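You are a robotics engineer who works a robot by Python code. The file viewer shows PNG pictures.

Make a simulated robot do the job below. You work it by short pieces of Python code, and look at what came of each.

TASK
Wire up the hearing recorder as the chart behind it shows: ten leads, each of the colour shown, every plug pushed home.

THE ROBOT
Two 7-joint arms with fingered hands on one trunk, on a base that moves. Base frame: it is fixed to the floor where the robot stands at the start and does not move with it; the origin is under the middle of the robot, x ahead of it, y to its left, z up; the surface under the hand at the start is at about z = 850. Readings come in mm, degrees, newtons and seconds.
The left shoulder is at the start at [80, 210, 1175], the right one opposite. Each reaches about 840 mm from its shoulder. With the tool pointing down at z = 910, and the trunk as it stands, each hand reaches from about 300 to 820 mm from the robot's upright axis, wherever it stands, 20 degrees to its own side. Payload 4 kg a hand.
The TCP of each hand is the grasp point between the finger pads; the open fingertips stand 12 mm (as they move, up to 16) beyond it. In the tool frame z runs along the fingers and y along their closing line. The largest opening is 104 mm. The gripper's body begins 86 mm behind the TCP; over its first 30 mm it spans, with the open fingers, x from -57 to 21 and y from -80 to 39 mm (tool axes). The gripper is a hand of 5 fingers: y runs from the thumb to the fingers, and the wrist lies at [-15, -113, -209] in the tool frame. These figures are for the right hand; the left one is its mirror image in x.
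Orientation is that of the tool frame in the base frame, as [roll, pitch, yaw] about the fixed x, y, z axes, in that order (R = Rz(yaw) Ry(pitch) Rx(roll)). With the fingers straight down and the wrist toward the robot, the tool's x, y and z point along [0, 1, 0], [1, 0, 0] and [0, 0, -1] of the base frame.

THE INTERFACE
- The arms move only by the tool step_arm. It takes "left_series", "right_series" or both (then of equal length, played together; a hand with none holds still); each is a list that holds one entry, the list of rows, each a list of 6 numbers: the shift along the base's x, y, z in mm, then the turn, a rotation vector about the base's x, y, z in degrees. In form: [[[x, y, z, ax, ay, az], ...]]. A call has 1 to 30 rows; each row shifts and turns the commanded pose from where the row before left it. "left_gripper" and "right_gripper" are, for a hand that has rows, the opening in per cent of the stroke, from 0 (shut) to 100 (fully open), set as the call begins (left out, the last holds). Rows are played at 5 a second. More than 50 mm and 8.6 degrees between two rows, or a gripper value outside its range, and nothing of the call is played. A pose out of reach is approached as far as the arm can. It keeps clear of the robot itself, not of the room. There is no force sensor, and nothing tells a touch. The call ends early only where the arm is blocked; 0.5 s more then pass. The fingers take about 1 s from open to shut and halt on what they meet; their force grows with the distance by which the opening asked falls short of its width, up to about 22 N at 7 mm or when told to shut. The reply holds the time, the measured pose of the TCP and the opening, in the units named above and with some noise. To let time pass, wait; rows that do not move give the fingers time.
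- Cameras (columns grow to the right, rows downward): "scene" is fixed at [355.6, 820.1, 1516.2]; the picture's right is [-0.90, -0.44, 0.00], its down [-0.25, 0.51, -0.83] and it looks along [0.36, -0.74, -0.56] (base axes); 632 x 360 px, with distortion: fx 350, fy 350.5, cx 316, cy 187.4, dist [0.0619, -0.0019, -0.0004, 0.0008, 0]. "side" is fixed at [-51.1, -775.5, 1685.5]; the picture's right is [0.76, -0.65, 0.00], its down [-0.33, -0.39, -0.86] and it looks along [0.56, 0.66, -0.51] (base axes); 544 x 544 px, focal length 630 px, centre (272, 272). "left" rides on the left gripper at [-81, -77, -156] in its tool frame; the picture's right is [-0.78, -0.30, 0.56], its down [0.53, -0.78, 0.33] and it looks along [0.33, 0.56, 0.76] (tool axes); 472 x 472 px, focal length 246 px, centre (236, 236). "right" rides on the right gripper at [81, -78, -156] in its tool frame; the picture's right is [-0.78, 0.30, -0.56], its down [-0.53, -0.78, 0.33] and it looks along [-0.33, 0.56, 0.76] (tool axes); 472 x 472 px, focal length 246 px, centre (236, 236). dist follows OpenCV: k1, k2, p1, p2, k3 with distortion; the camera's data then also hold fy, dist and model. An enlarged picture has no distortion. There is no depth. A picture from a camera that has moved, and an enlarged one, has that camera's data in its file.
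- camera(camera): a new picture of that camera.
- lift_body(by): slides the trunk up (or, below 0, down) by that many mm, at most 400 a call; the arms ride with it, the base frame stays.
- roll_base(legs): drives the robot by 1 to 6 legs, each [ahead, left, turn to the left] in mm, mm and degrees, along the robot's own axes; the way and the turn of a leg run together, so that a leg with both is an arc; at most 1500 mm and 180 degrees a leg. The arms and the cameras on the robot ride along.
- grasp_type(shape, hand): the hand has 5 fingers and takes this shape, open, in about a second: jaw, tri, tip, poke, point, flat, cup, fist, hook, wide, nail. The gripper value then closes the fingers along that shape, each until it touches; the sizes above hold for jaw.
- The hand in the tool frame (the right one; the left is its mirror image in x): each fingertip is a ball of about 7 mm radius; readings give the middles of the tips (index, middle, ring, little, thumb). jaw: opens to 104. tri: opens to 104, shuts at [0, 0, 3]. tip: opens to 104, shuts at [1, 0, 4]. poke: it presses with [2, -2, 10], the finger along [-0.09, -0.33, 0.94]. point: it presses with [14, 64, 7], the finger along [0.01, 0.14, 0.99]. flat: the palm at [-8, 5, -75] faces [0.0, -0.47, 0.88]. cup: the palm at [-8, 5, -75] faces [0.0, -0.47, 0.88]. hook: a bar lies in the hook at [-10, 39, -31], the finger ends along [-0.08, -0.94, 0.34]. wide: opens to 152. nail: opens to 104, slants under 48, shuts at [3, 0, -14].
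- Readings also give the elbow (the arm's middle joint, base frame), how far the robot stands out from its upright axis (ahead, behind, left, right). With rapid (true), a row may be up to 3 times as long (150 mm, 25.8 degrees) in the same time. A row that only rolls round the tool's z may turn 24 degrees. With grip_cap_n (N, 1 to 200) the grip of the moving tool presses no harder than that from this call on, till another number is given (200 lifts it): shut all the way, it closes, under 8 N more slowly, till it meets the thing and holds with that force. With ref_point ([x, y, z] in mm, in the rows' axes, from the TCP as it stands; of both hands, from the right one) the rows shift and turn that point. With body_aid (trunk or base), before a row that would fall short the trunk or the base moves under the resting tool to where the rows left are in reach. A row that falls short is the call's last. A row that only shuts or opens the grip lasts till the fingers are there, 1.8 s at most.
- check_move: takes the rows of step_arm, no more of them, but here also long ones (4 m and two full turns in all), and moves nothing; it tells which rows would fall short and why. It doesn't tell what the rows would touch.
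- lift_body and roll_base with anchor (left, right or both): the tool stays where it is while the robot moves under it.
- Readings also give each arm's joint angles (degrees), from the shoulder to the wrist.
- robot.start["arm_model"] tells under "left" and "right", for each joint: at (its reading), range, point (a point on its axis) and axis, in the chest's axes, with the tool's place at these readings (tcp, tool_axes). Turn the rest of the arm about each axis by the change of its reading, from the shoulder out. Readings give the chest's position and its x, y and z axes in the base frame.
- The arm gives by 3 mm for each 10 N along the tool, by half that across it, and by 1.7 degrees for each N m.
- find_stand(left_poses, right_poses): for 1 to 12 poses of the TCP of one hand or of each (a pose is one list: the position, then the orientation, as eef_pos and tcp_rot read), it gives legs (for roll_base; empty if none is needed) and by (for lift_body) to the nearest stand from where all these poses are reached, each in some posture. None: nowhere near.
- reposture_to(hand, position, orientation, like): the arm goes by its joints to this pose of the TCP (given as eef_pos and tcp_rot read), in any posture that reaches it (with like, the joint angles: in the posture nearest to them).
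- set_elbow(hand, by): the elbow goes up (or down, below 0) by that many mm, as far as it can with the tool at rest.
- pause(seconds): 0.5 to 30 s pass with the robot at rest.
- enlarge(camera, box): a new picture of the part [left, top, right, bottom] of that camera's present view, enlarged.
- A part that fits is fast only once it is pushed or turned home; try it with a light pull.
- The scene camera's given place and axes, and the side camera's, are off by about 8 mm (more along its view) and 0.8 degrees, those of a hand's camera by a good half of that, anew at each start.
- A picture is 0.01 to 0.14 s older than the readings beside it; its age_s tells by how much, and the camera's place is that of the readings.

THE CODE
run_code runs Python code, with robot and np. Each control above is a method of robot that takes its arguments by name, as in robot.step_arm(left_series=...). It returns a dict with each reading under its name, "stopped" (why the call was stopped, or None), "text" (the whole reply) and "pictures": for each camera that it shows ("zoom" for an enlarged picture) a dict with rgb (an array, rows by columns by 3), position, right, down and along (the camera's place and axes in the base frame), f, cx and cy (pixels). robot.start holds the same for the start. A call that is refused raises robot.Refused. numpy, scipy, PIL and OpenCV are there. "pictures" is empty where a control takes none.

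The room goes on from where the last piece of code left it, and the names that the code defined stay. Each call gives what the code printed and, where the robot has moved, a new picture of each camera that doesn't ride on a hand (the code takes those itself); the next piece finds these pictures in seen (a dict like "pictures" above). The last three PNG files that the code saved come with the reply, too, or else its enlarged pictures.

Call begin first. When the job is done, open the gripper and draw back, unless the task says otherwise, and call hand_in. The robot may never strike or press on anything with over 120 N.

Request:
begin()

```text
The code runs in /workdir/runs/start0.
t: 0.0
left_eef_pos: [372.0, 349.0, 1204.2]
left_tcp_rot: [-180.0, 0.0, 90.0]
left_gripper_width: 103.6
left_shape: jaw
left_fingertips: [[-5.7, 57.9, 2.8], [10.2, 58.6, 4.3], [28.4, 60.0, 0.0], [43.3, 56.9, -19.4], [0.1, -59.4, 1.4]]
left_joint angles: [75.0, 92.8, -29.7, 104.9, 89.5, -115.3, 27.1]
left_elbow: [149.4, 504.6, 1173.1]
right_eef_pos: [468.3, -32.3, 1117.8]
right_tcp_rot: [-179.9, 0.2, 89.9]
right_gripper_width: 103.3
right_shape: jaw
right_fingertips: [[6.2, 57.9, 2.4], [-10.4, 58.4, 3.7], [-28.1, 58.7, 1.0], [-43.5, 57.2, -18.6], [-0.1, -58.9, 2.6]]
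right_joint angles: [-55.1, 71.3, 29.0, 100.8, -55.5, -115.3, -12.2]
right_elbow: [227.1, 22.8, 1061.6]
trunk travel left (down, up): [-550.0, 290.0]
robot x, y, heading: [2.3, 3.9, -0.3]
stands out: [545.0, 270.0, 573.0, 298.0]
chest position: [1.7, 2.0, 1174.3]
chest axes: [[1.0, 0.0, -0.0021], [0.0, 1.0, -0.0017], [0.0021, 0.0017, 1.0]]
at 0 s; pictures: scene, side
```

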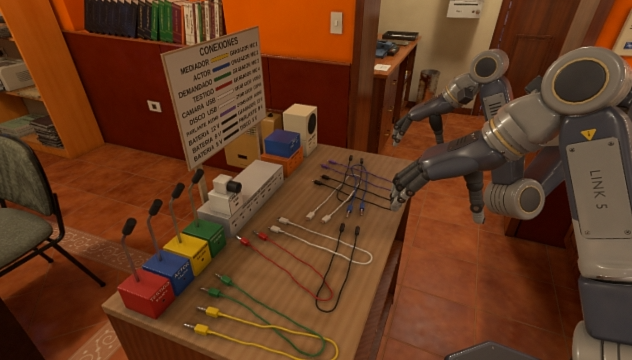

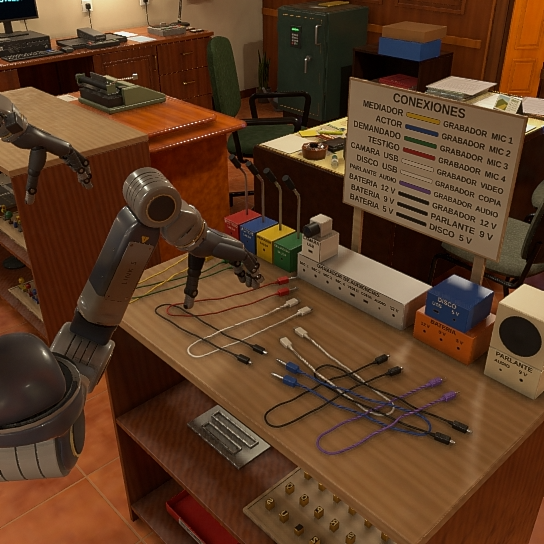

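```python
from PIL import Image
import time
print(robot.start.keys())
print(robot.start['arm_model'])
def save(p,name):
    Image.fromarray(p['rgb']).save(name)
r=robot.enlarge(camera='side',box=[330,70,530,270]); save(r['pictures']['zoom'],'a.png')
print({k:v for k,v in r['pictures']['zoom'].items() if k!='rgb'}, r['pictures']['zoom']['rgb'].shape)
r=robot.enlarge(camera='side',box=[280,200,430,350]); save(r['pictures']['zoom'],'b.png')
r=robot.enlarge(camera='side',box=[400,260,544,404]); save(r['pictures']['zoom'],'c.png')
```

```text
dict_keys(['stopped', 'text', 't', 'left_eef_pos', 'left_tcp_rot', 'left_gripper_width', 'left_shape', 'left_fingertips', 'left_joint angles', 'left_elbow', 'right_eef_pos', 'right_tcp_rot', 'right_gripper_width', 'right_shape', 'right_fingertips', 'right_joint angles', 'right_elbow', 'trunk travel left (down, up)', 'robot x, y, heading', 'stands out', 'chest position', 'chest axes', 'pictures', 'arm_model'])
{'left': {'at': [74.98, 92.77, -29.74, 104.92, 89.51, -115.29, 27.11], 'range': [[-107.0, 107.0], [-66.0, 124.0], [-147.0, 147.0], [2.0, 147.0], [-164.0, 164.0], [-115.0, 115.0], [-172.0, 172.0]], 'point': [[77.4, 207.8, 70.6], [77.6, 208.0, 0.6], [100.8, 294.8, 5.2], [145.9, 500.8, -1.6], [175.3, 443.3, 72.2], [253.7, 359.0, 240.7], [295.9, 359.1, 184.9]], 'axis': [[-0.0021, -0.0017, 1.0], [0.9658, -0.2592, 0.0016], [-0.2588, -0.9646, -0.0505], [0.8458, -0.2011, -0.4941], [-0.3841, 0.4132, -0.8257], [-0.363, -0.8898, -0.2765], [-0.6034, -0.0016, 0.7974]], 'slides': [False, False, False, False, False, False, False], 'tcp': [367.6, 344.4, 31.7], 'tool_axes': [[-0.0004, 1.0, 0.0016], [1.0, 0.0004, 0.002], [0.002, 0.0016, -1.0]]}, 'right': {'at': [-55.12, 71.29, 29.02, 100.81, -55.52, -115.35, -12.24], 'range': [[-107.0, 107.0], [-66.0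, 124.0], [-147.0, 147.0], [2.0, 147.0], [-164.0, 164.0], [-115.0, 115.0], [-172.0, 172.0]], 'point': [[77.4, -212.2, 69.9], [77.6, -212.0, -0.1], [126.4, -142.1, -28.8], [229.1, 22.2, -112.2], [259.1, -11.5, -25.1], [349.9, -51.0, 153.2], [392.2, -50.9, 97.5]], 'axis': [[0.0021, 0.0017, -1.0], [0.8203, -0.5719, 0.0007], [0.5423, 0.7775, -0.3183], [0.6293, -0.6269, -0.4593], [0.4451, -0.1937, 0.8743], [-0.1689, -0.977, -0.1305], [0.6042, 0.002, -0.7968]], 'slides': [False, False, False, False, False, False, False], 'tcp': [464.0, -35.5, -55.6], 'tool_axes': [[0.0, 1.0, 0.0025], [1.0, 0.0, 0.003], [0.003, 0.0025, -1.0]]}}
{'position': array([ -51.1, -775.5, 1685.5]), 'right': array([ 0.7618, -0.6478,  0.    ]), 'down': array([-0.3299, -0.388 , -0.8606]), 'along': array([ 0.5575,  0.6556, -0.5093]), 'f': 1712.4, 'cx': -157.8, 'cy': 549.4, 'age_s': 0.063} (544, 544, 3)
at 0 s; pictures: a.png, b.png, c.png
```

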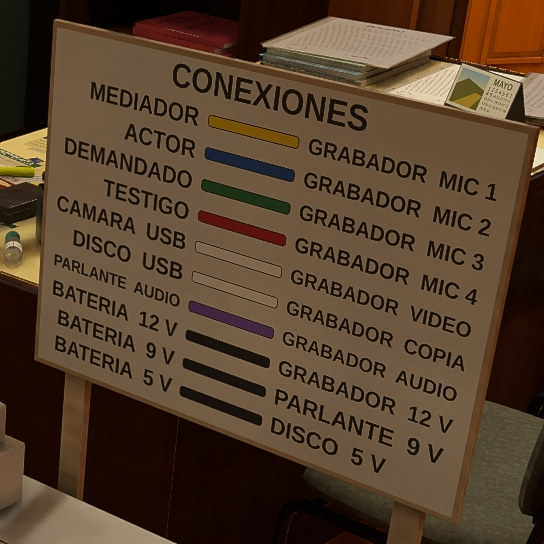

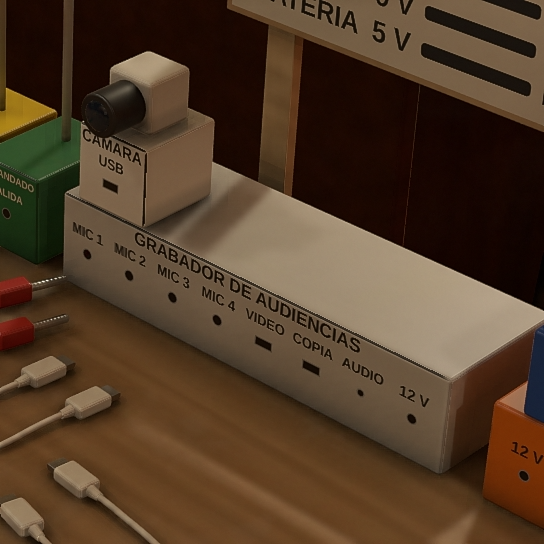

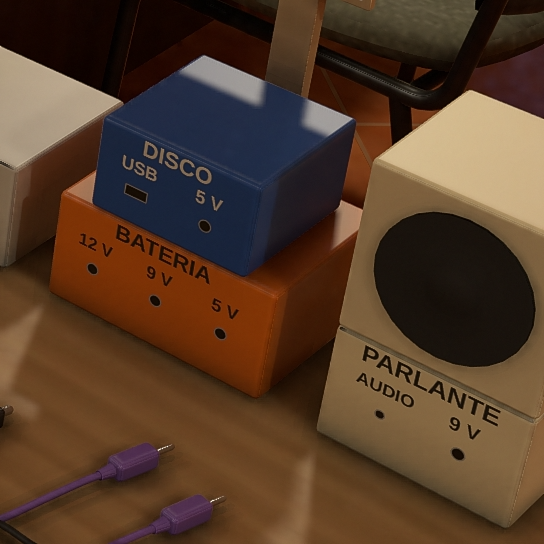

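```python
r=robot.enlarge(camera='side',box=[210,180,320,290]); save(r['pictures']['zoom'],'a.png')
r=robot.enlarge(camera='side',box=[250,290,480,520]); save(r['pictures']['zoom'],'b.png')
r=robot.enlarge(camera='scene',box=[110,140,410,360]); save(r['pictures']['zoom'],'c.png')
```

```text
at 0 s; pictures: a.png, b.png, c.png
```

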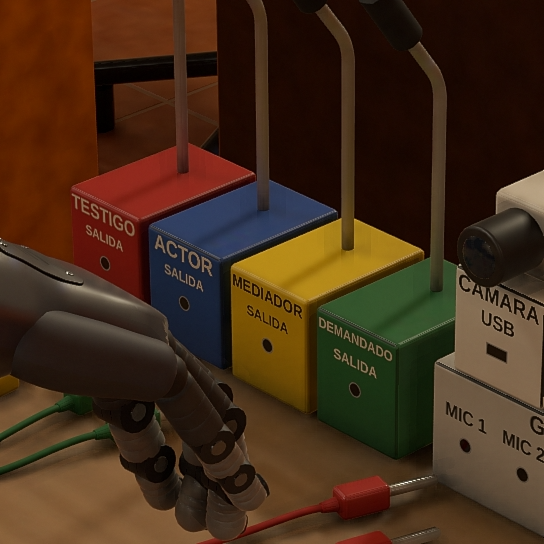

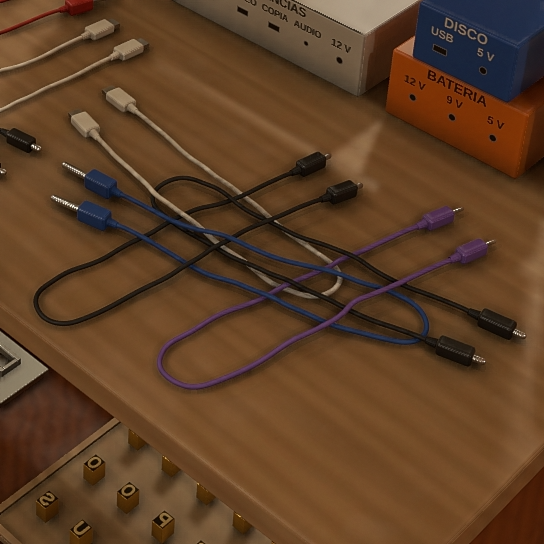

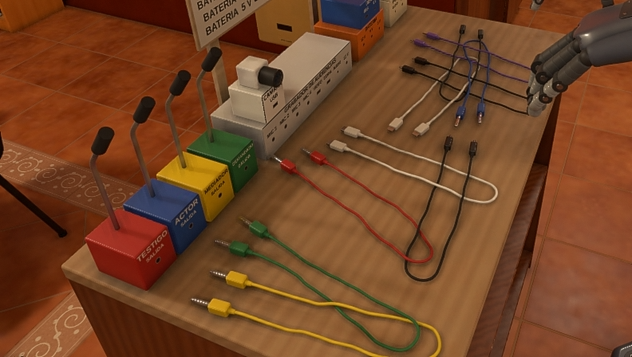

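```python
r=robot.camera(camera='left'); save(r['pictures']['left'],'a.png'); print({k:v for k,v in r['pictures']['left'].items() if k!='rgb'})
r=robot.camera(camera='right'); save(r['pictures']['right'],'b.png'); print({k:v for k,v in r['pictures']['right'].items() if k!='rgb'})
print(r['text'])
```

```text
{'position': array([ 295. ,  268.2, 1360. ]), 'right': array([-0.2972, -0.7775, -0.5543]), 'down': array([-0.7778,  0.5339, -0.3318]), 'along': array([ 0.5538,  0.3326, -0.7633]), 'f': 246.1, 'cx': 236.0, 'cy': 236.0, 'age_s': 0.03}
{'position': array([ 390.8,   51.2, 1273.8]), 'right': array([ 0.2962, -0.7766,  0.5561]), 'down': array([-0.7777, -0.5341, -0.3315]), 'along': array([ 0.5545, -0.3343, -0.7621]), 'f': 246.1, 'cx': 236.0, 'cy': 236.0, 'age_s': 0.015}
taken
at 0 s; pictures: a.png, b.png
```

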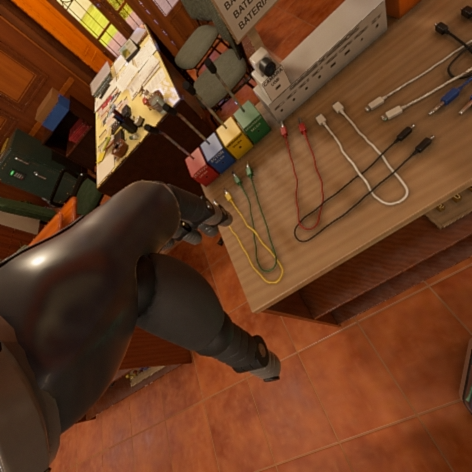

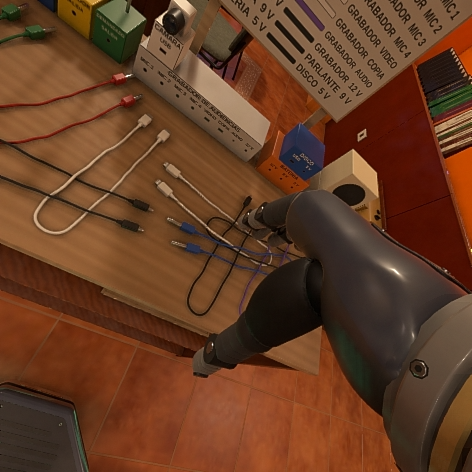

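```python
lib = r'''
import numpy as np, cv2, time, pickle
from PIL import Image, ImageDraw
from scipy.spatial.transform import Rotation as Rot
from scipy.optimize import least_squares
np.set_printoptions(precision=2, suppress=True, linewidth=160)
def save(p,name):
    Image.fromarray(p['rgb'] if isinstance(p,dict) else p).save(name)
def unit(v):
    v=np.array(v,float); return v/np.linalg.norm(v)
def camR(p):
    M=np.array([p['right'],p['down'],p['along']],float).T
    u,s,vt=np.linalg.svd(M); return u@vt
def proj(p,X):
    X=np.atleast_2d(np.array(X,float)); c=(X-p['position'])@camR(p)
    x=c[:,0]/c[:,2]; y=c[:,1]/c[:,2]
    if p.get('dist') is not None:
        k1,k2,p1,p2,k3=p['dist']; r2=x*x+y*y; g=1+k1*r2+k2*r2**2+k3*r2**3
        x,y=x*g+2*p1*x*y+p2*(r2+2*x*x), y*g+p1*(r2+2*y*y)+2*p2*x*y
    return np.stack([p['f']*x+p['cx'],p.get('fy',p['f'])*y+p['cy']],1)
def ray(p,uv):
    x=(uv[0]-p['cx'])/p['f']; y=(uv[1]-p['cy'])/p.get('fy',p['f'])
    if p.get('dist') is not None:
        x,y=cv2.undistortPoints(np.array([[[x,y]]],float),np.eye(3),np.array(p['dist'],float))[0,0]
    return np.array(p['position'],float), unit(camR(p)@np.array([x,y,1.]))
def hit(p,uv,val,ax=2):
    o,d=ray(p,uv); return o+d*(val-o[ax])/d[ax]
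def tri(obs):
    A=np.zeros((3,3)); b=np.zeros(3); rs=[ray(p,uv) for p,uv in obs]
    for o,d in rs:
        M=np.eye(3)-np.outer(d,d); A+=M; b+=M@o
    X=np.linalg.solve(A,b)
    return X,[round(float(np.linalg.norm(np.cross(X-o,d))),2) for o,d in rs]
def rpy2R(r): return Rot.from_euler('xyz',r,degrees=True).as_matrix()
def R2rpy(R): return Rot.from_matrix(R).as_euler('xyz',degrees=True)
def rv(v): return Rot.from_rotvec(np.array(v,float),degrees=True).as_matrix()
def Rv(R): return Rot.from_matrix(R).as_rotvec(degrees=True)
'''
open('lib.py','w').write(lib); exec(lib)
t0=time.time()
L=[];
for i in range(6):
    r=robot.camera(camera='right'); p=r['pictures']['right']; print(p['position'],np.array(p['along'])*100, list(r.keys())[:8])
print(time.time()-t0)
r=robot.pause(seconds=0.5); print(r['text'])
r=robot.pause(seconds=0.5); print(r['text'])
r=robot.camera(camera='right'); p=r['pictures']['right']; print(p['position'],np.array(p['along'])*100)
pR=p; pL=robot.camera(camera='left')['pictures']['left']; pS=robot.start['pictures']['side']; pC=robot.start['pictures']['scene']
print({k:v for k,v in pC.items() if k!='rgb'})
print('red tip',tri([(pL,(284,122)),(pR,(132,75)),(pS,(297,278))]))
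print('mic1',tri([(pR,(143,71)),(pS,(280+87*150/544,200+255*150/544))]))
for n,uv in dict(rec_bl=(280+65*150/544,200+280*150/544),rec_br=(280+443*150/544,200+472*150/544),bat_l=(400+52*144/544,260+290*144/544),bat_r=(400+260*144/544,260+396*144/544),par_l=(400+318*144/544,260+430*144/544),par_r=(400+510*144/544,260+526*144/544),green_r=(210+397*110/544,180+457*110/544),corner=(420,543),c2=(100,345)).items(): print(n,hit(pS,uv,850))
```

```text
[ 390.8   51.2 1273.8] [ 55.45 -33.43 -76.21] ['stopped', 'text', 'taken', 'pictures']
[ 390.8   51.2 1273.8] [ 55.45 -33.43 -76.21] ['stopped', 'text', 'taken', 'pictures']
[ 390.8   51.2 1273.8] [ 55.45 -33.43 -76.21] ['stopped', 'text', 'taken', 'pictures']
[ 390.8   51.2 1273.8] [ 55.45 -33.43 -76.21] ['stopped', 'text', 'taken', 'pictures']
[ 390.8   51.2 1273.8] [ 55.45 -33.43 -76.21] ['stopped', 'text', 'taken', 'pictures']
[ 390.8   51.2 1273.8] [ 55.45 -33.43 -76.21] ['stopped', 'text', 'taken', 'pictures']
4.283380031585693
t: 0.5
left_eef_pos: [372.7, 347.6, 1204.0]
left_tcp_rot: [-179.9, 0.1, 90.0]
left_gripper_width: 103.6
left_shape: jaw
left_fingertips: [[-5.7, 57.9, 2.8], [10.2, 58.6, 4.3], [28.4, 60.0, 0.0], [43.3, 56.9, -19.4], [0.1, -59.4, 1.4]]
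left_joint angles: [74.9, 92.8, -29.7, 104.9, 89.6, -115.4, 27.3]
left_elbow: [149.6, 502.4, 1169.8]
right_eef_pos: [468.2, -32.6, 1118.0]
right_tcp_rot: [-179.9, 0.2, 89.9]
right_gripper_width: 103.3
right_shape: jaw
right_fingertips: [[6.2, 57.9, 2.4], [-10.4, 58.4, 3.7], [-28.1, 58.7, 1.0], [-43.5, 57.2, -18.6], [-0.1, -58.9, 2.6]]
right_joint angles: [-55.1, 71.3, 29.0, 100.8, -55.6, -115.4, -12.3]
right_elbow: [230.3, 24.0, 1066.4]
trunk travel left (down, up): [-550.0, 290.0]
robot x, y, heading: [2.3, 3.9, -0.3]
stands out: [545.0, 270.0, 573.0, 298.0]
chest position: [1.7, 2.0, 1174.3]
chest axes: [[1.0, 0.0, -0.0021], [0.0, 1.0, -0.0017], [0.0021, 0.0017, 1.0]]
t: 1.0
left_eef_pos: [372.7, 347.6, 1204.1]
left_tcp_rot: [-179.9, 0.1, 90.0]
left_gripper_width: 103.6
left_shape: jaw
left_fingertips: [[-5.7, 57.9, 2.8], [10.2, 58.6, 4.3], [28.4, 60.0, 0.0], [43.3, 56.9, -19.4], [0.1, -59.4, 1.4]]
left_joint angles: [74.9, 92.8, -29.7, 104.9, 89.6, -115.3, 27.2]
left_elbow: [149.6, 502.4, 1169.8]
right_eef_pos: [468.3, -32.2, 1117.6]
right_tcp_rot: [-179.9, 0.2, 89.9]
right_gripper_width: 103.3
right_shape: jaw
right_fingertips: [[6.2, 57.9, 2.4], [-10.4, 58.4, 3.7], [-28.1, 58.7, 1.0], [-43.5, 57.2, -18.6], [-0.1, -58.9, 2.6]]
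right_joint angles: [-55.1, 71.3, 29.0, 100.7, -55.5, -115.4, -12.2]
right_elbow: [227.1, 25.8, 1060.3]
trunk travel left (down, up): [-550.0, 290.0]
robot x, y, heading: [2.3, 3.9, -0.3]
stands out: [545.0, 270.0, 573.0, 298.0]
chest position: [1.7, 2.0, 1174.3]
chest axes: [[1.0, 0.0, -0.0021], [0.0, 1.0, -0.0017], [0.0021, 0.0017, 1.0]]
[ 391.1   51.5 1273.6] [ 55.37 -33.51 -76.24]
{'position': array([ 355.6,  820.1, 1516.2]), 'right': array([-0.9 , -0.44,  0.  ]), 'down': array([-0.25,  0.51, -0.83]), 'along': array([ 0.36, -0.74, -0.56]), 'f': 350.0, 'cx': 316.0, 'cy': 187.4, 'fy': 350.5, 'dist': array([ 0.06, -0.  , -0.  ,  0.  ,  0.  ]), 'model': 'radial', 'age_s': 0.075}
red tip (array([881.48, 224.89, 864.11]), [4.22, 5.68, 4.23])
mic1 (array([900.5 , 218.82, 876.84]), [0.51, 0.51])
rec_bl [897.22 236.85 850.  ]
rec_br [920.27 -86.1  850.  ]
bat_l [ 920.36 -118.93  850.  ]
bat_r [ 929.98 -255.64  850.  ]
par_l [ 929.23 -293.01  850.  ]
par_r [ 938.31 -400.65  850.  ]
green_r [898.37 267.61 850.  ]
corner [ 513.55 -456.15  850.  ]
c2 [375.62 304.87 850.  ]
at 1 s; pictures: scene, side
```

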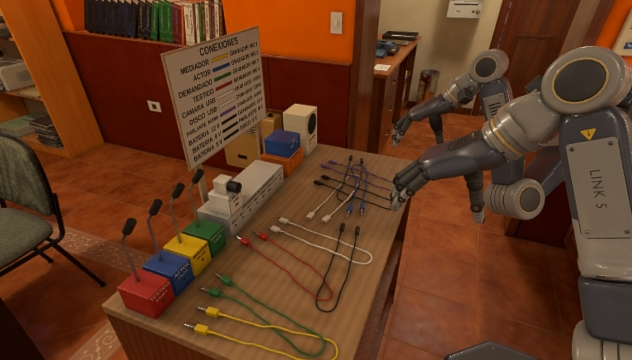

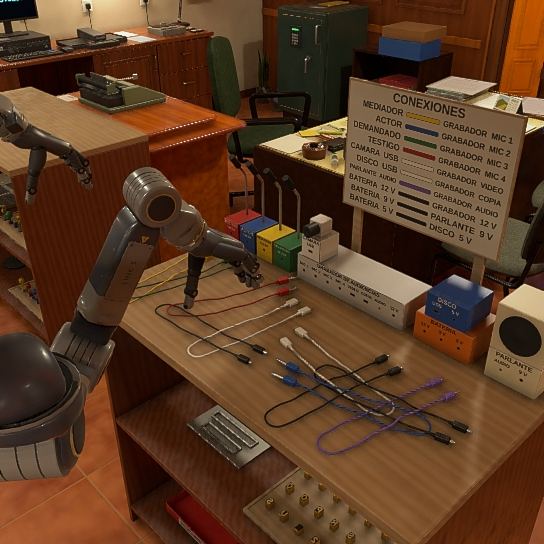

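```python
Z=[[[0,0,0,0,0,0]]]
ims=[]
for sh in ['tip','tri','nail']:
    r=robot.grasp_type(shape=sh,hand='right'); print(sh,r['right_gripper_width'],r['right_fingertips'])
    for g in [40,25,14,0]:
        r=robot.step_arm(right_series=Z,right_gripper=g); print('  ',g,r['t'],r['right_gripper_width'],r['right_fingertips'])
        if g==14:
            a=robot.enlarge(camera='side',box=[170,220,290,340])['pictures']['zoom']['rgb']
            b=robot.camera(camera='right')['pictures']['right']['rgb']
            ims.append(np.vstack([cv2.resize(a,(400,400),interpolation=cv2.INTER_AREA),cv2.resize(b,(400,400),interpolation=cv2.INTER_AREA)]))
save(np.hstack(ims),'a.png')
```

```text
tip 103.6 [[1.9, 58.2, 3.0], [-9.4, -2.2, -42.8], [-25.4, -7.5, -49.9], [-36.9, -8.9, -56.0], [-0.1, -58.9, 2.6]]
   40 4.2 41.0 [[0.2, 28.5, 4.1], [-8.9, -3.9, -46.7], [-25.0, -6.7, -55.0], [-36.4, -8.0, -61.9], [0.1, -27.7, 2.3]]
   25 5.5 25.6 [[0.4, 19.0, 3.5], [-9.0, -2.9, -46.7], [-25.0, -6.7, -55.0], [-36.1, -8.3, -62.2], [0.2, -20.3, 2.6]]
   14 6.6 13.7 [[0.7, 8.7, 2.2], [-8.7, -3.4, -49.3], [-25.1, -7.3, -57.6], [-36.0, -7.7, -63.5], [1.4, -7.3, 1.1]]
   0 7.7 0.2 [[2.8, 0.6, 3.9], [-8.7, -3.4, -49.3], [-24.7, -7.5, -56.1], [-35.9, -8.2, -64.5], [-0.9, -7.3, 3.0]]
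tri 98.6 [[6.0, 53.8, 3.7], [-9.1, 57.1, 3.8], [-25.1, -5.8, -55.6], [-36.2, -7.9, -61.8], [0.3, -52.0, 4.0]]
   40 10.6 40.6 [[8.2, 27.3, 4.1], [-9.8, 27.6, 4.5], [-24.2, -7.1, -54.5], [-36.9, -7.6, -61.1], [0.5, -27.7, 2.2]]
   25 11.7 23.9 [[9.3, 20.2, 4.0], [-9.5, 20.1, 3.7], [-24.4, -6.5, -55.8], [-35.5, -7.9, -61.9], [-0.3, -17.2, 3.5]]
   14 12.9 15.7 [[9.0, 14.4, 3.5], [-8.5, 13.3, 3.3], [-24.4, -6.5, -55.8], [-36.7, -8.4, -62.1], [0.7, -14.7, 3.3]]
   0 14.2 0.0 [[9.3, 2.8, 4.6], [-8.2, 2.6, 2.7], [-24.4, -6.5, -55.8], [-35.5, -8.6, -61.6], [0.2, -6.0, 3.4]]
nail 94.3 [[2.0, 55.6, 2.9], [-8.5, -4.6, -44.9], [-25.6, -7.9, -56.5], [-35.5, -8.6, -61.6], [0.4, -54.9, 2.8]]
   40 16.5 39.1 [[1.8, 24.8, -13.3], [-8.8, -4.0, -48.8], [-23.7, -7.7, -57.3], [-36.6, -7.9, -62.5], [0.8, -23.2, -15.6]]
   25 17.8 24.8 [[1.7, 18.9, -13.3], [-9.3, -3.9, -47.9], [-25.3, -7.6, -56.5], [-36.4, -8.3, -61.0], [1.7, -19.4, -14.9]]
   14 19.1 13.1 [[2.2, 14.6, -12.2], [-8.2, -4.3, -46.9], [-25.3, -7.6, -56.5], [-37.5, -9.1, -62.0], [3.2, -15.2, -15.1]]
   0 20.4 0.0 [[4.2, 3.7, -13.0], [-8.6, -4.1, -47.6], [-25.3, -7.6, -56.5], [-37.4, -7.9, -61.8], [2.7, -7.3, -15.0]]
at 20 s; pictures: scene, side, a.png
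```

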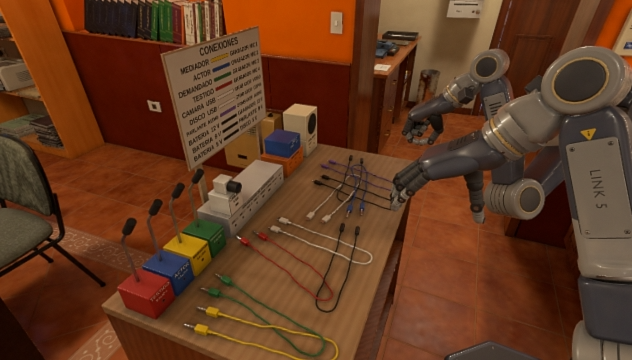

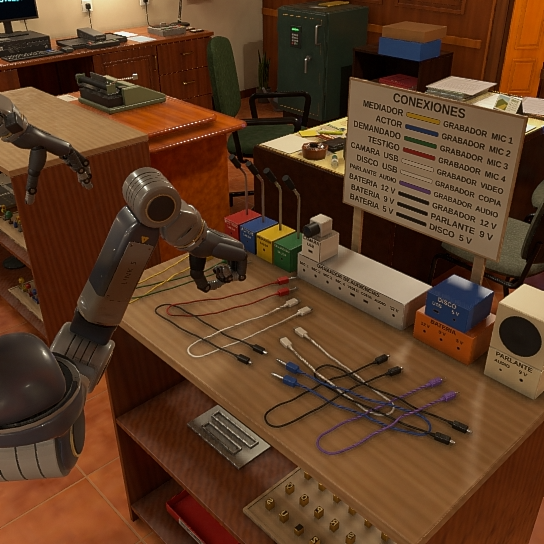

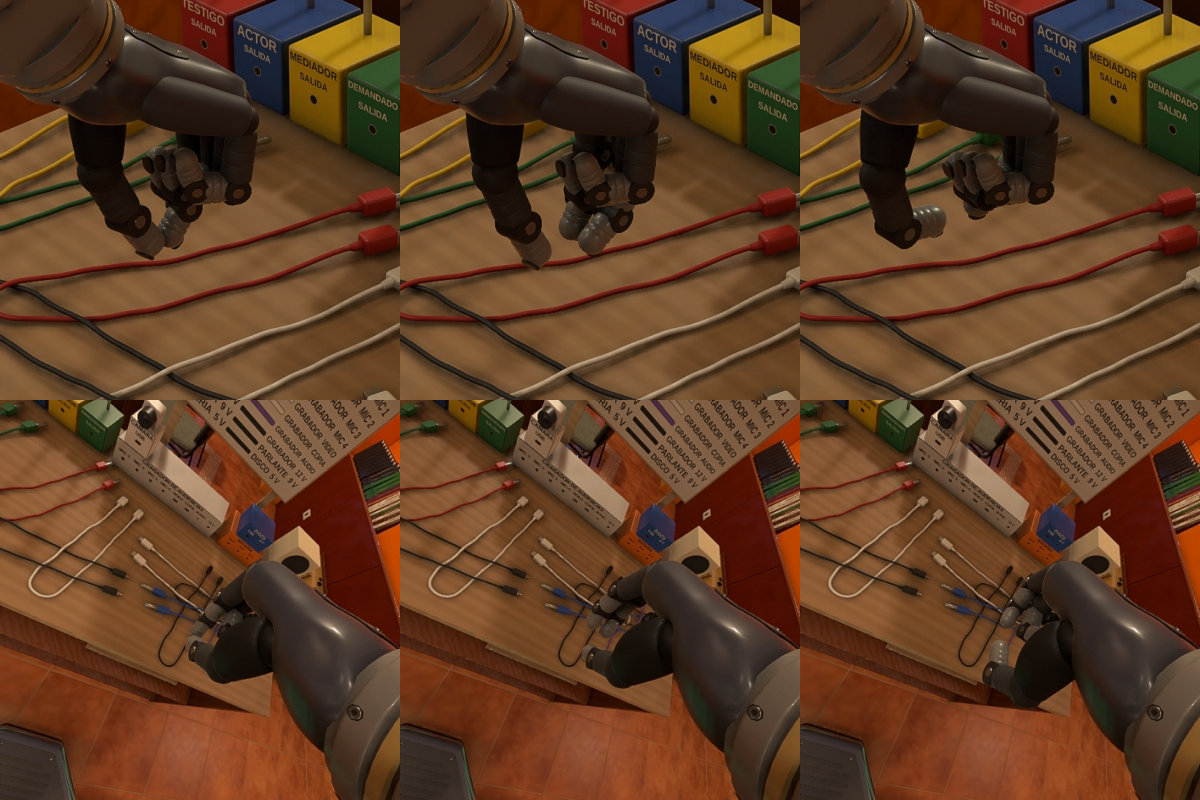

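```python
lib2 = r'''
S={}
def upd(r):
    for k,v in r.items():
        if k not in('pictures',): S[k]=v
    if r.get('stopped'): print('STOPPED:',r['stopped'])
    return r
def pose(h): return np.array(S[h+'_eef_pos'],float), rpy2R(S[h+'_tcp_rot'])
def rows_between(p0,R0,p1,R1,step=30,astep=7):
    d=np.array(p1,float)-p0; w=Rv(R1@R0.T)
    n=max(1,int(np.ceil(np.linalg.norm(d)/step)),int(np.ceil(np.linalg.norm(w)/astep)))
    return [list(map(float,np.r_[d/n,w/n]))]*n
def play(h,rows,g=None,**kw):
    for i in range(0,len(rows),30):
        a={h+'_series':[rows[i:i+30]]}
        if g is not None: a[h+'_gripper']=g
        r=upd(robot.step_arm(**a,**kw))
        if r.get('stopped'): break
    return r
def goto(h,p,R=None,step=30,astep=7,g=None,**kw):
    p0,R0=pose(h)
    if R is None: R=R0
    return play(h,rows_between(p0,R0,p,R,step,astep),g,**kw)
def shift(h,d,step=20,g=None,w=(0,0,0),**kw):
    return play(h,rows_between(np.zeros(3),np.eye(3),np.array(d,float),rv(w),step),g,**kw)
def chk(h,p,R):
    p0,R0=pose(h)
    rows=rows_between(p0,R0,p,R,100,20)
    return robot.check_move(**{h+'_series':[rows]})
def Rplug(h,yaw=0,tilt=30,roll=0):
    # tool orientation for a plug pointing along yaw; fingers tilted forward by tilt; roll about the plug's axis
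    a=np.radians(tilt); z=np.array([np.sin(a),0,-np.cos(a)]); x=np.array([np.cos(a),0,np.sin(a)])
    if h=='left': x=-x
    R=np.array([x,np.cross(z,x),z]).T
    return rv([0,0,yaw])@rv([roll,0,0])@R
'''
open('lib2.py','w').write(lib2); exec(lib2)
upd(robot.grasp_type(shape='tri',hand='right')); upd(robot.grasp_type(shape='tri',hand='left'))
for h in ['right','left']:
  for tilt in [0,20,40]:
    for y in [-330,0,220,500]:
        P=list(np.r_[870,y,880,R2rpy(Rplug(h,0,tilt))])
        r=robot.find_stand(**{h+'_poses':[P]}); print(h,tilt,y,r['text'])
for uv in [(320,375),(0,243),(200,333)]: print(hit(pR,uv,850))
for uv in [(255,311),(470,173),(205,192)]: print(hit(pL,uv,850))
for z in [100,200,300]: print(z,hit(pR,(75,405),z),hit(pR,(40,387),z),hit(pR,(87,468),z),hit(pL,(460,385),z))
```

```text
right 0 -330 legs: [[150.0, -150.0, 0.0], [0.0, 0.0, 60.0]]
by: -100.0
right 0 0 legs: [[150.0, 150.0, 0.0], [0.0, 0.0, 60.0]]
by: -100.0
right 0 220 legs: [[150.0, 300.0, 0.0], [0.0, 0.0, 60.0]]
by: -100.0
right 0 500 legs: [[300.0, 825.0, 0.0]]
by: 0.0
right 20 -330 legs: [[150.0, 0.0, 0.0], [0.0, 0.0, 30.0]]
by: 0.0
right 20 0 legs: [[150.0, 150.0, 0.0], [0.0, 0.0, 30.0]]
by: 0.0
right 20 220 legs: [[150.0, 150.0, 0.0], [0.0, 0.0, 60.0]]
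by: 0.0
right 20 500 legs: [[300.0, 825.0, 0.0]]
by: 0.0
right 40 -330 legs: [[150.0, 0.0, 0.0], [0.0, 0.0, 15.0]]
by: 0.0
right 40 0 legs: [[150.0, 150.0, 0.0], [0.0, 0.0, 15.0]]
by: -100.0
right 40 220 legs: [[150.0, 225.0, 0.0], [0.0, 0.0, 30.0]]
by: -100.0
right 40 500 legs: [[225.0, 750.0, 0.0]]
by: 0.0
left 0 -330 legs: [[225.0, -450.0, 0.0], [0.0, 0.0, -30.0]]
by: 0.0
left 0 0 legs: [[150.0, -150.0, 0.0], [0.0, 0.0, -60.0]]
by: -100.0
left 0 220 legs: [[150.0, 75.0, 0.0], [0.0, 0.0, -60.0]]
by: -100.0
left 0 500 legs: [[150.0, 300.0, 0.0], [0.0, 0.0, -60.0]]
by: -100.0
left 20 -330 legs: [[225.0, -450.0, 0.0], [0.0, 0.0, -15.0]]
by: 0.0
left 20 0 legs: [[150.0, -150.0, 0.0], [0.0, 0.0, -30.0]]
by: 0.0
left 20 220 legs: [[150.0, 0.0, 0.0], [0.0, 0.0, -30.0]]
by: 0.0
left 20 500 legs: [[150.0, 150.0, 0.0], [0.0, 0.0, -30.0]]
by: 0.0
left 40 -330 legs: [[225.0, -525.0, 0.0]]
by: 0.0
left 40 0 legs: [[150.0, -150.0, 0.0], [0.0, 0.0, -15.0]]
by: -100.0
left 40 220 legs: [[150.0, 0.0, 0.0], [0.0, 0.0, -15.0]]
by: 0.0
left 40 500 legs: [[150.0, 75.0, 0.0], [0.0, 0.0, -15.0]]
by: 0.0
[ 511.39 -451.9   850.  ]
[471.2  179.28 850.  ]
[ 479.63 -136.5   850.  ]
[459.73 511.93 850.  ]
[493.66  37.31 850.  ]
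[881.21 536.42 850.  ]
100 [ 239.46 -117.16  100.  ] [257.63  13.98 100.  ] [  91.95 -255.61  100.  ] [132.78 222.13 100.  ]
200 [ 252.38 -102.79  200.  ] [269.    17.17 200.  ] [ 117.44 -229.44  200.  ] [145.66 225.75 200.  ]
300 [265.3  -88.42 300.  ] [280.38  20.37 300.  ] [ 142.93 -203.27  300.  ] [158.54 229.38 300.  ]
at 24 s; pictures: scene, side
```

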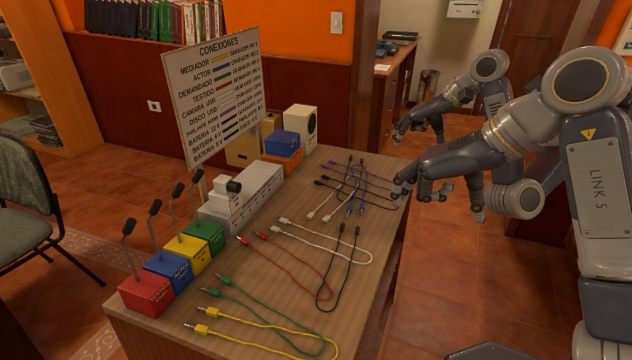

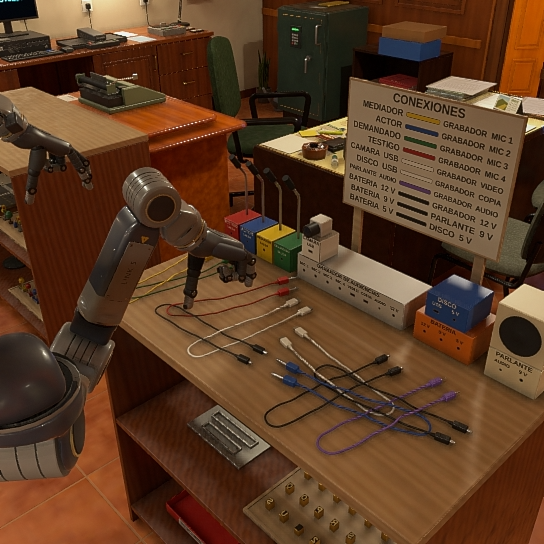

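```python
lib3 = r'''
AM=robot.start['arm_model']
def _rot(a,t):
    K=np.array([[0,-a[2],a[1]],[a[2],0,-a[0]],[-a[1],a[0],0]]); return np.eye(3)+np.sin(t)*K+(1-np.cos(t))*K@K
_AM={h:dict(at=np.array(AM[h]['at']),rg=np.array(AM[h]['range']),pt=np.array(AM[h]['point']),ax=np.array([unit(a) for a in AM[h]['axis']]),tcp=np.array(AM[h]['tcp']),R=np.array(AM[h]['tool_axes']).T) for h in AM if h in('left','right')}
def fk(h,q):
    m=_AM[h]; R=np.eye(3); t=np.zeros(3); P=[]; A=[]
    for i in range(7):
        P.append(R@m['pt'][i]+t); A.append(R@m['ax'][i])
        Ri=_rot(m['ax'][i],np.radians(q[i]-m['at'][i])); t=R@(m['pt'][i]-Ri@m['pt'][i])+t; R=R@Ri
    return R@m['tcp']+t,R@m['R'],np.array(P),np.array(A)
def ik(h,p,R,q0,it=60,center=0.15):
    m=_AM[h]; q=np.array(q0,float); lo,hi=m['rg'].T; mid=(lo+hi)/2; hr=(hi-lo)/2
    for k in range(it):
        t,Rc,P,A=fk(h,q); e=np.r_[p-t,200*Rot.from_matrix(R@Rc.T).as_rotvec()]
        J=np.vstack([np.cross(A,t-P).T,200*A.T]); Ji=J.T@np.linalg.inv(J@J.T+25*np.eye(6))
        u=(q-mid)/hr; dq=Ji@e
        if k<it-8: dq+=(np.eye(7)-np.linalg.pinv(J)@J)@(-center*u**5*3)
        dq=np.degrees(dq); s=np.abs(dq).max(); 
        if s>20: dq*=20/s
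        q=np.clip(q+dq,lo,hi)
    t,Rc,P,A=fk(h,q); e=np.r_[p-t,200*Rot.from_matrix(R@Rc.T).as_rotvec()]
    return q,np.linalg.norm(e),np.minimum(q-lo,hi-q).min(),P
def tochest(p,R,base=None):
    if base is None: c=np.array(S['chest position']); C=np.array(S['chest axes']).T
    else: c=np.array([base[0],base[1],base[3]]); C=rv([0,0,base[2]])
    return C.T@(np.array(p)-c),C.T@R
'''
open('lib3.py','w').write(lib3); exec(lib3)
q0=np.array(S['right_joint angles'])
print(fk('right',q0)[0]+S['chest position'],S['right_eef_pos'])
for cz in [1174,1074]:
 for tilt in [0,15,30,45]:
  print('cz',cz,'tilt',tilt)
  for x in [550,730]:
    s=''
    for y in [-600,-500,-400,-300,-200,-100,0,100]:
        q,e,mg,P=ik('right',np.array([x,y,880.-cz]),Rplug('right',0,tilt),[-20,70,29,80,-30,-80,60],it=40)
        s+= f'{y}:{"%3d"%mg if e<2 else "  X"} '
    print('  x',x,s)
```

```text
[ 464.56  -34.05 1119.02] [467.1, -31.8, 1118.3]
cz 1174 tilt 0
  x 550 -600: 42 -500: 38 -400: 36 -300: 34 -200: 29 -100: 22 0: 14 100:  X 
  x 730 -600:  X -500:  X -400:  X -300:  X -200:  X -100:  X 0:  X 100:  X 
cz 1174 tilt 15
  x 550 -600: 49 -500: 44 -400: 41 -300: 39 -200: 36 -100: 30 0: 23 100:  7 
  x 730 -600:  X -500:  X -400:  5 -300: 10 -200:  X -100:  X 0:  X 100:  X 
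cz 1174 tilt 30
  x 550 -600: 56 -500: 50 -400: 45 -300: 41 -200: 37 -100: 34 0: 29 100: 21 
  x 730 -600:  X -500: 24 -400: 36 -300: 38 -200: 31 -100:  9 0:  X 100:  X 
cz 1174 tilt 45
  x 550 -600: 66 -500: 55 -400: 47 -300: 46 -200: 39 -100: 34 0: 31 100: 23 
  x 730 -600: 16 -500: 39 -400: 49 -300: 51 -200: 45 -100: 30 0:  X 100:  X 
cz 1074 tilt 0
  x 550 -600: 35 -500: 35 -400: 33 -300: 29 -200: 24 -100: 17 0:  8 100:  X 
  x 730 -600:  X -500:  X -400:  X -300:  X -200:  X -100:  X 0:  X 100:  X 
cz 1074 tilt 15
  x 550 -600: 41 -500: 40 -400: 40 -300: 38 -200: 33 -100: 26 0: 19 100:  7 
  x 730 -600:  X -500:  X -400: 14 -300: 17 -200:  4 -100:  X 0:  X 100:  X 
cz 1074 tilt 30
  x 550 -600: 46 -500: 43 -400: 43 -300: 42 -200: 38 -100: 32 0: 25 100: 17 
  x 730 -600:  X -500: 31 -400: 42 -300: 42 -200: 37 -100: 20 0:  X 100:  X 
cz 1074 tilt 45
  x 550 -600: 52 -500: 48 -400: 40 -300: 38 -200: 39 -100: 34 0: 28 100: 22 
  x 730 -600: 28 -500: 48 -400: 56 -300: 53 -200: 48 -100: 39 0:  8 100:  X
at 24 s; pictures: none, as the robot has not moved
```

```python
for a,b in zip([(235,160),(252,167),(270,174),(288,182)],[(129,226),(155,207),(178,190),(198,175)]): print('mic',tri([(pS,a),(pC,b)]))
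print('chart',tri([(pS,(351,77)),(pC,(163,52))]),tri([(pS,(343,202)),(pC,(189,171))]),tri([(pS,(528,116)),(pC,(258,27))]))
print('camlens',tri([(pS,(310,230)),(pC,(238,187))]))
print('counter',hit(pS,(47,340),0),hit(pL,(190,363),0),hit(pL,(95,415),0))
r=robot.enlarge(camera='side',box=[0,80,270,350]); save(r['pictures']['zoom'],'a.png')
r=robot.camera(camera='left'); save(r['pictures']['left'],'b.png')
```

```text
mic (array([ 905.68,  508.09, 1080.44]), [7.42, 7.42])
mic (array([ 910.64,  441.96, 1078.65]), [7.66, 7.66])
mic (array([ 914.67,  374.31, 1078.26]), [8.16, 8.16])
mic (array([ 916.97,  307.25, 1077.83]), [7.23, 7.23])
chart (array([1029.53,  221.  , 1326.68]), [11.02, 11.02]) (array([1034.02,  227.98, 1015.25]), [8.88, 8.88]) (array([1060.43, -200.72, 1318.86]), [19.04, 19.04])
camlens (array([894.47, 203.47, 989.76]), [10.32, 10.32])
counter [ 647.35 1589.98    0.  ] [ 633.85 1498.48    0.  ] [ 606.77 2571.47    0.  ]
at 26 s; pictures: a.png, b.png
```

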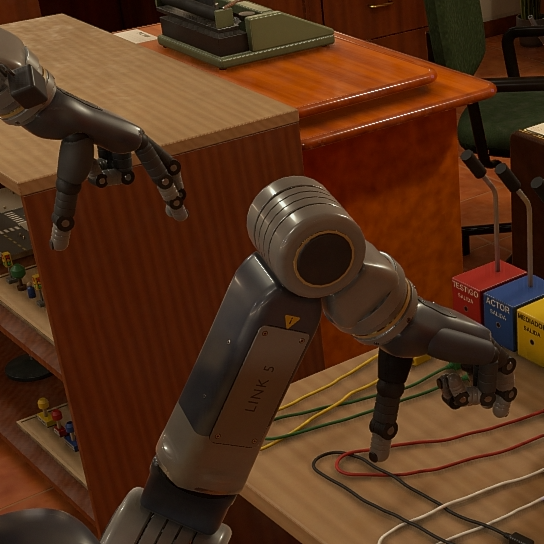

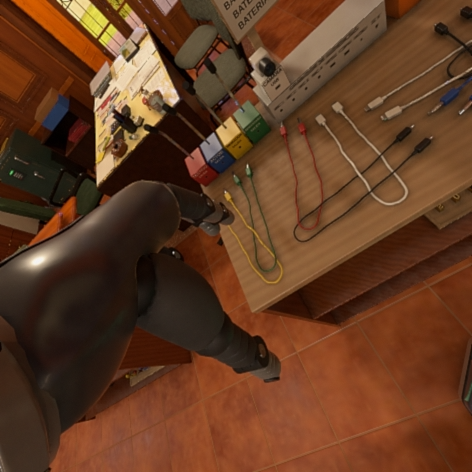

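```python
r=upd(robot.roll_base(legs=[[125,0,0]])); print(S['robot x, y, heading'],S['right_eef_pos'],S['left_eef_pos'])
print(chk('right',[700,-200,1050],Rplug('right',30,30))['text'])
print(chk('left',[700,330,1080],Rplug('left',-30,30))['text'])
goto('right',[700,-200,1050],Rplug('right',30,30)); goto('left',[700,330,1080],Rplug('left',-30,30))
for h in['left','right']: print(pose(h)[0],S[h+'_joint angles'])
a=robot.camera(camera='left')['pictures']['left']; b=robot.camera(camera='right')['pictures']['right']
save(np.hstack([a['rgb'],b['rgb']]),'a.png')
```

```text
[127.6, -0.5, -0.0] [592.5, -32.2, 1117.5] [497.8, 348.3, 1203.1]
every row is in reach
right fingertips at the last pose, as now bent (base frame): [[737.0, -247.0, 1051.0], [725.0, -255.0, 1042.0], [654.0, -219.0, 1086.0], [642.0, -225.0, 1086.0], [672.0, -149.0, 1048.0]]
every row is in reach
left fingertips at the last pose, as now bent (base frame): [[735.0, 375.0, 1082.0], [723.0, 383.0, 1073.0], [651.0, 347.0, 1117.0], [640.0, 352.0, 1115.0], [669.0, 276.0, 1079.0]]
[ 699.6  330.  1082.3] [60.4, 84.8, -67.4, 100.7, 48.0, -89.6, 100.4]
[ 700.  -201.5 1047.7] [-48.8, 65.3, 55.4, 103.5, -59.0, -81.4, 32.9]
at 36 s; pictures: scene, side, a.png
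```

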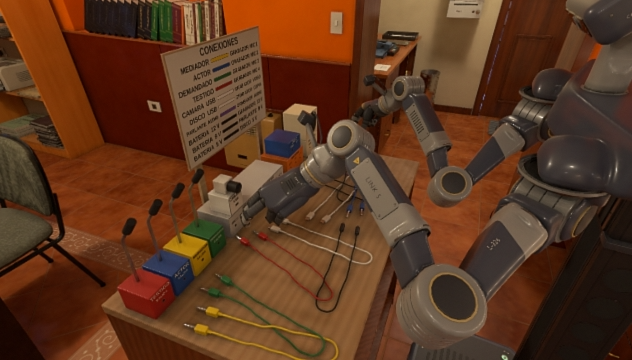

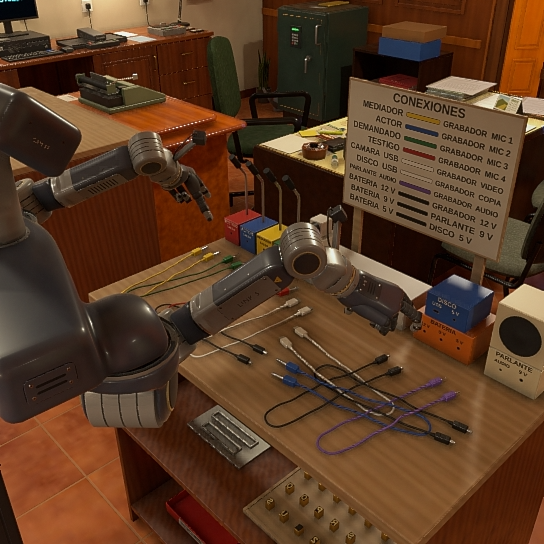

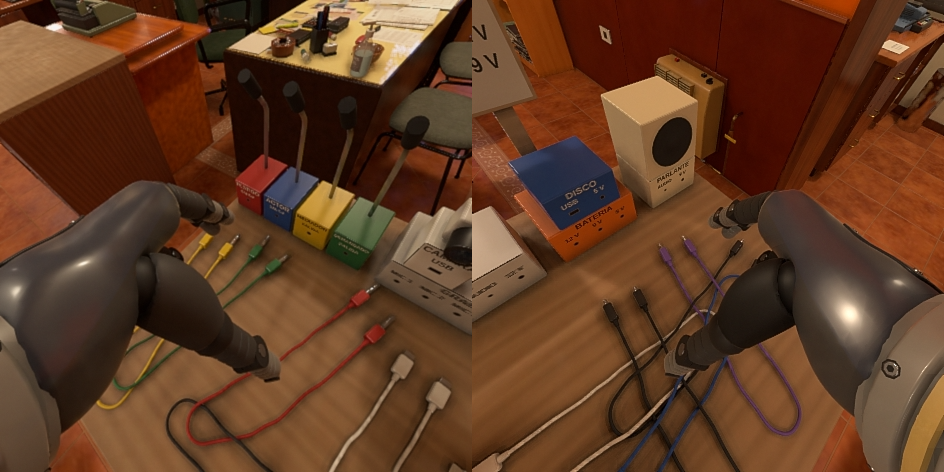

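```python
lib4 = r'''
AVG={}
def settle(n=4,first=0.5):
    upd(robot.pause(seconds=first)); L={'left':[],'right':[]}
    for i in range(n):
        upd(robot.pause(seconds=0.5))
        for h in L: L[h].append(pose(h))
    for h in L:
        AVG[h]=(np.mean([a[0] for a in L[h]],0),Rot.from_matrix([a[1] for a in L[h]]).mean().as_matrix())
    return L
'''
open('lib4.py','w').write(lib4); exec(lib4)
t0=time.time(); L=settle(12); print(time.time()-t0)
for h in L:
    print(h,np.std([a[0] for a in L[h]],0),np.std([Rv(a[1]@AVG[h][1].T) for a in L[h]],0)*1, AVG[h][0],S[h+'_elbow'])
    p=robot.camera(camera=h)['pictures'][h]; t,R=pose(h)
    print(R.T@(p['position']-t)); print((R.T@camR(p)).T*100)
t0=time.time(); p=robot.enlarge(camera='right',box=[0,100,236,336])['pictures']['zoom']; print(time.time()-t0, p['f'],p['cx'],p['cy'])
q=robot.enlarge(camera='left',box=[236,150,472,386])['pictures']['zoom']
save(np.hstack([q['rgb'],p['rgb']]),'a.png')
```

```text
15.163204669952393
left [0.   0.05 0.  ] [0. 0. 0.] [ 699.5   329.94 1082.3 ] [332.9, 476.2, 1137.1]
[ -79.78  -77.85 -154.21]
[[-77.63 -29.81  55.54]
 [ 53.54 -77.69  33.15]
 [ 33.27  55.47  76.27]]
right [0.   0.   0.04] [0. 0. 0.] [ 699.9  -201.5  1047.78] [369.7, 2.6, 1039.7]
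[  83.43  -78.26 -157.15]
[[-77.59  29.56 -55.74]
 [-53.48 -77.69  33.24]
 [-33.47  55.6   76.08]]
1.050964117050171 492.2 472.0 272.0
at 46 s; pictures: scene, side, a.png
```

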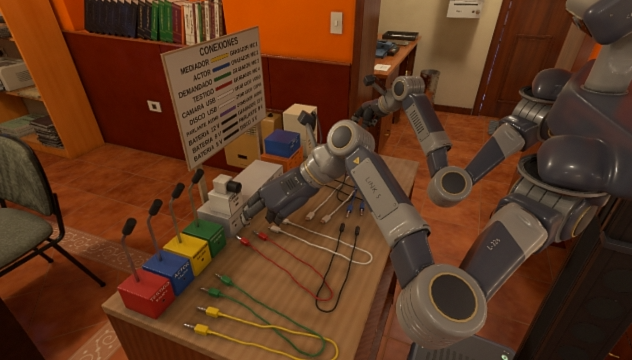

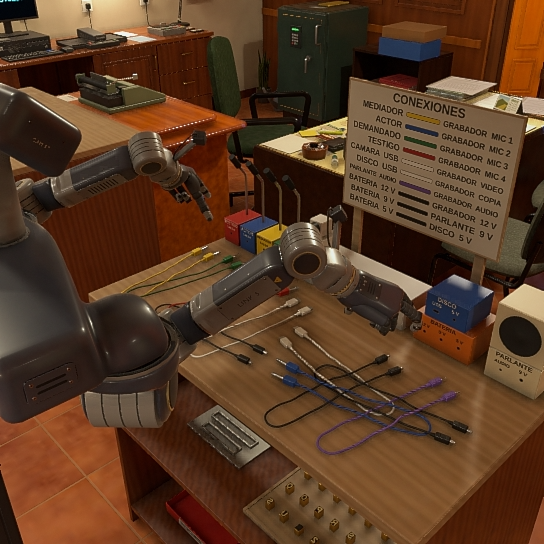

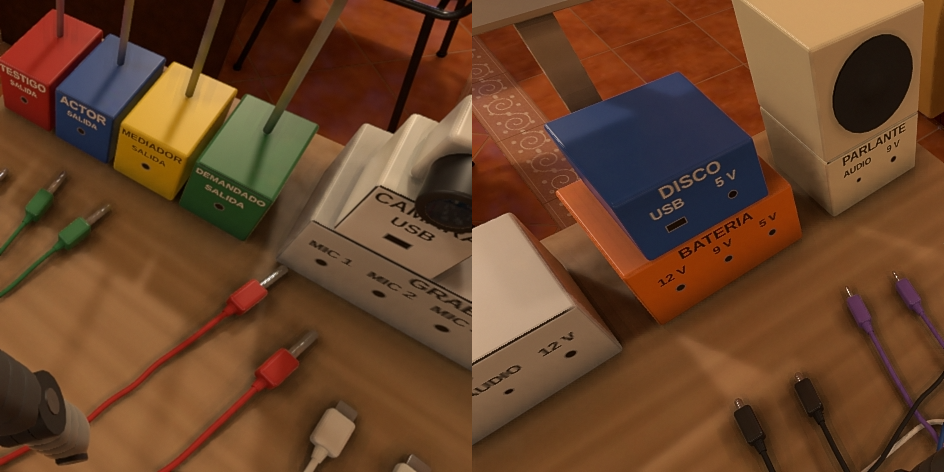

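```python
CAL=[]
def shot(h,box=None):
    if box is None: p=robot.camera(camera=h)['pictures'][h]
    else: p=robot.enlarge(camera=h,box=[float(b) for b in box])['pictures']['zoom']
    p=dict(p); p['cam']=h
    if h in('left','right'):
        p['tcp']=pose(h); p['q']=list(S[h+'_joint angles']); p['chest']=(np.array(S['chest position']),np.array(S['chest axes']))
    return p
def mosaic(h,skip=None):
    # 2x picture of the whole view made of four enlarged tiles
    im=np.zeros((944,944,3),np.uint8)
    for i in range(2):
        for j in range(2):
            if skip and i==1 and j==(1 if h=='right' else 0): continue
            p=shot(h,[236*j,236*i,236*j+236,236*i+236]); im[472*i:472*i+472,472*j:472*j+472]=p['rgb']
            if i==0 and j==0: p0=p
    p0['rgb']=im; return p0
def safe_goto(h,p,R,**kw):
    c=chk(h,p,R)['text']
    if not c.startswith('every row'): print('SKIP',p,c[:300]); return False
    goto(h,p,R,**kw); return True
upd(robot.step_arm(right_series=Z,right_gripper=30,left_series=Z,left_gripper=30))
goto('left',[600,450,1120],Rplug('left',-45,25))
for p,a in [([700,-200,1050],(30,30,0)),([740,-300,980],(20,40,0)),([720,-330,1000],(70,30,0)),([740,-200,960],(60,45,0)),([740,-120,980],(10,35,0)),([720,-50,1000],(80,20,0)),([740,20,970],(50,40,0)),([700,60,1040],(100,30,0)),([680,0,1060],(25,25,15)),([640,-150,1100],(60,40,-15))]:
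    if safe_goto('right',p,Rplug('right',*a)):
        upd(robot.pause(seconds=1)); CAL.append(mosaic('right',True)); print(pose('right')[0],S['right_joint angles'],S['right_elbow'])
save(np.vstack([np.hstack([cv2.resize(c['rgb'],(240,240),interpolation=cv2.INTER_AREA) for c in CAL[k:k+5]]) for k in range(0,len(CAL)-4,5)]),'a.png')
```

```text
[ 700.1 -198.5 1052. ] [-48.9, 65.4, 55.1, 103.1, -59.7, -81.4, 33.7] [368.3, 4.2, 1041.8]
[ 740.7 -301.6  979.3] [-38.7, 55.9, 67.1, 98.3, -42.2, -63.0, 37.8] [382.5, -42.8, 1002.2]
[ 720.7 -328.1 1000.7] [-7.8, 63.9, 58.6, 85.8, -12.6, -98.6, -18.5] [462.2, -160.5, 1033.8]
[ 739.6 -200.8  959.7] [-34.8, 53.9, 72.0, 96.3, -5.8, -79.8, 0.1] [389.8, -57.7, 990.9]
[ 740.1 -120.6  979.9] [-61.7, 64.3, 64.8, 82.9, -85.9, -67.4, 82.8] [313.4, 33.2, 1035.1]
[ 720.8  -48.8 1000.2] [-53.8, 70.9, 65.9, 90.0, -41.9, -80.4, -8.0] [359.7, 27.3, 1066.8]
[739.7  19.5 970.7] [-70.8, 65.1, 74.5, 88.7, -51.8, -52.3, 39.8] [277.2, 50.6, 1045.3]
[ 698.3   59.9 1040.6] [-55.2, 75.5, 64.4, 83.2, -30.3, -88.5, -12.3] [352.6, 40.8, 1091.5]
[ 680.5    0.9 1059.9] [-65.7, 79.0, 56.2, 81.4, -80.6, -90.9, 66.5] [308.4, 65.0, 1107.2]
[ 641.  -150.8 1098.9] [-56.4, 67.6, 64.7, 126.1, -28.4, -87.4, -7.6] [340.4, 27.5, 1050.9]
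at 80 s; pictures: scene, side, a.png
```

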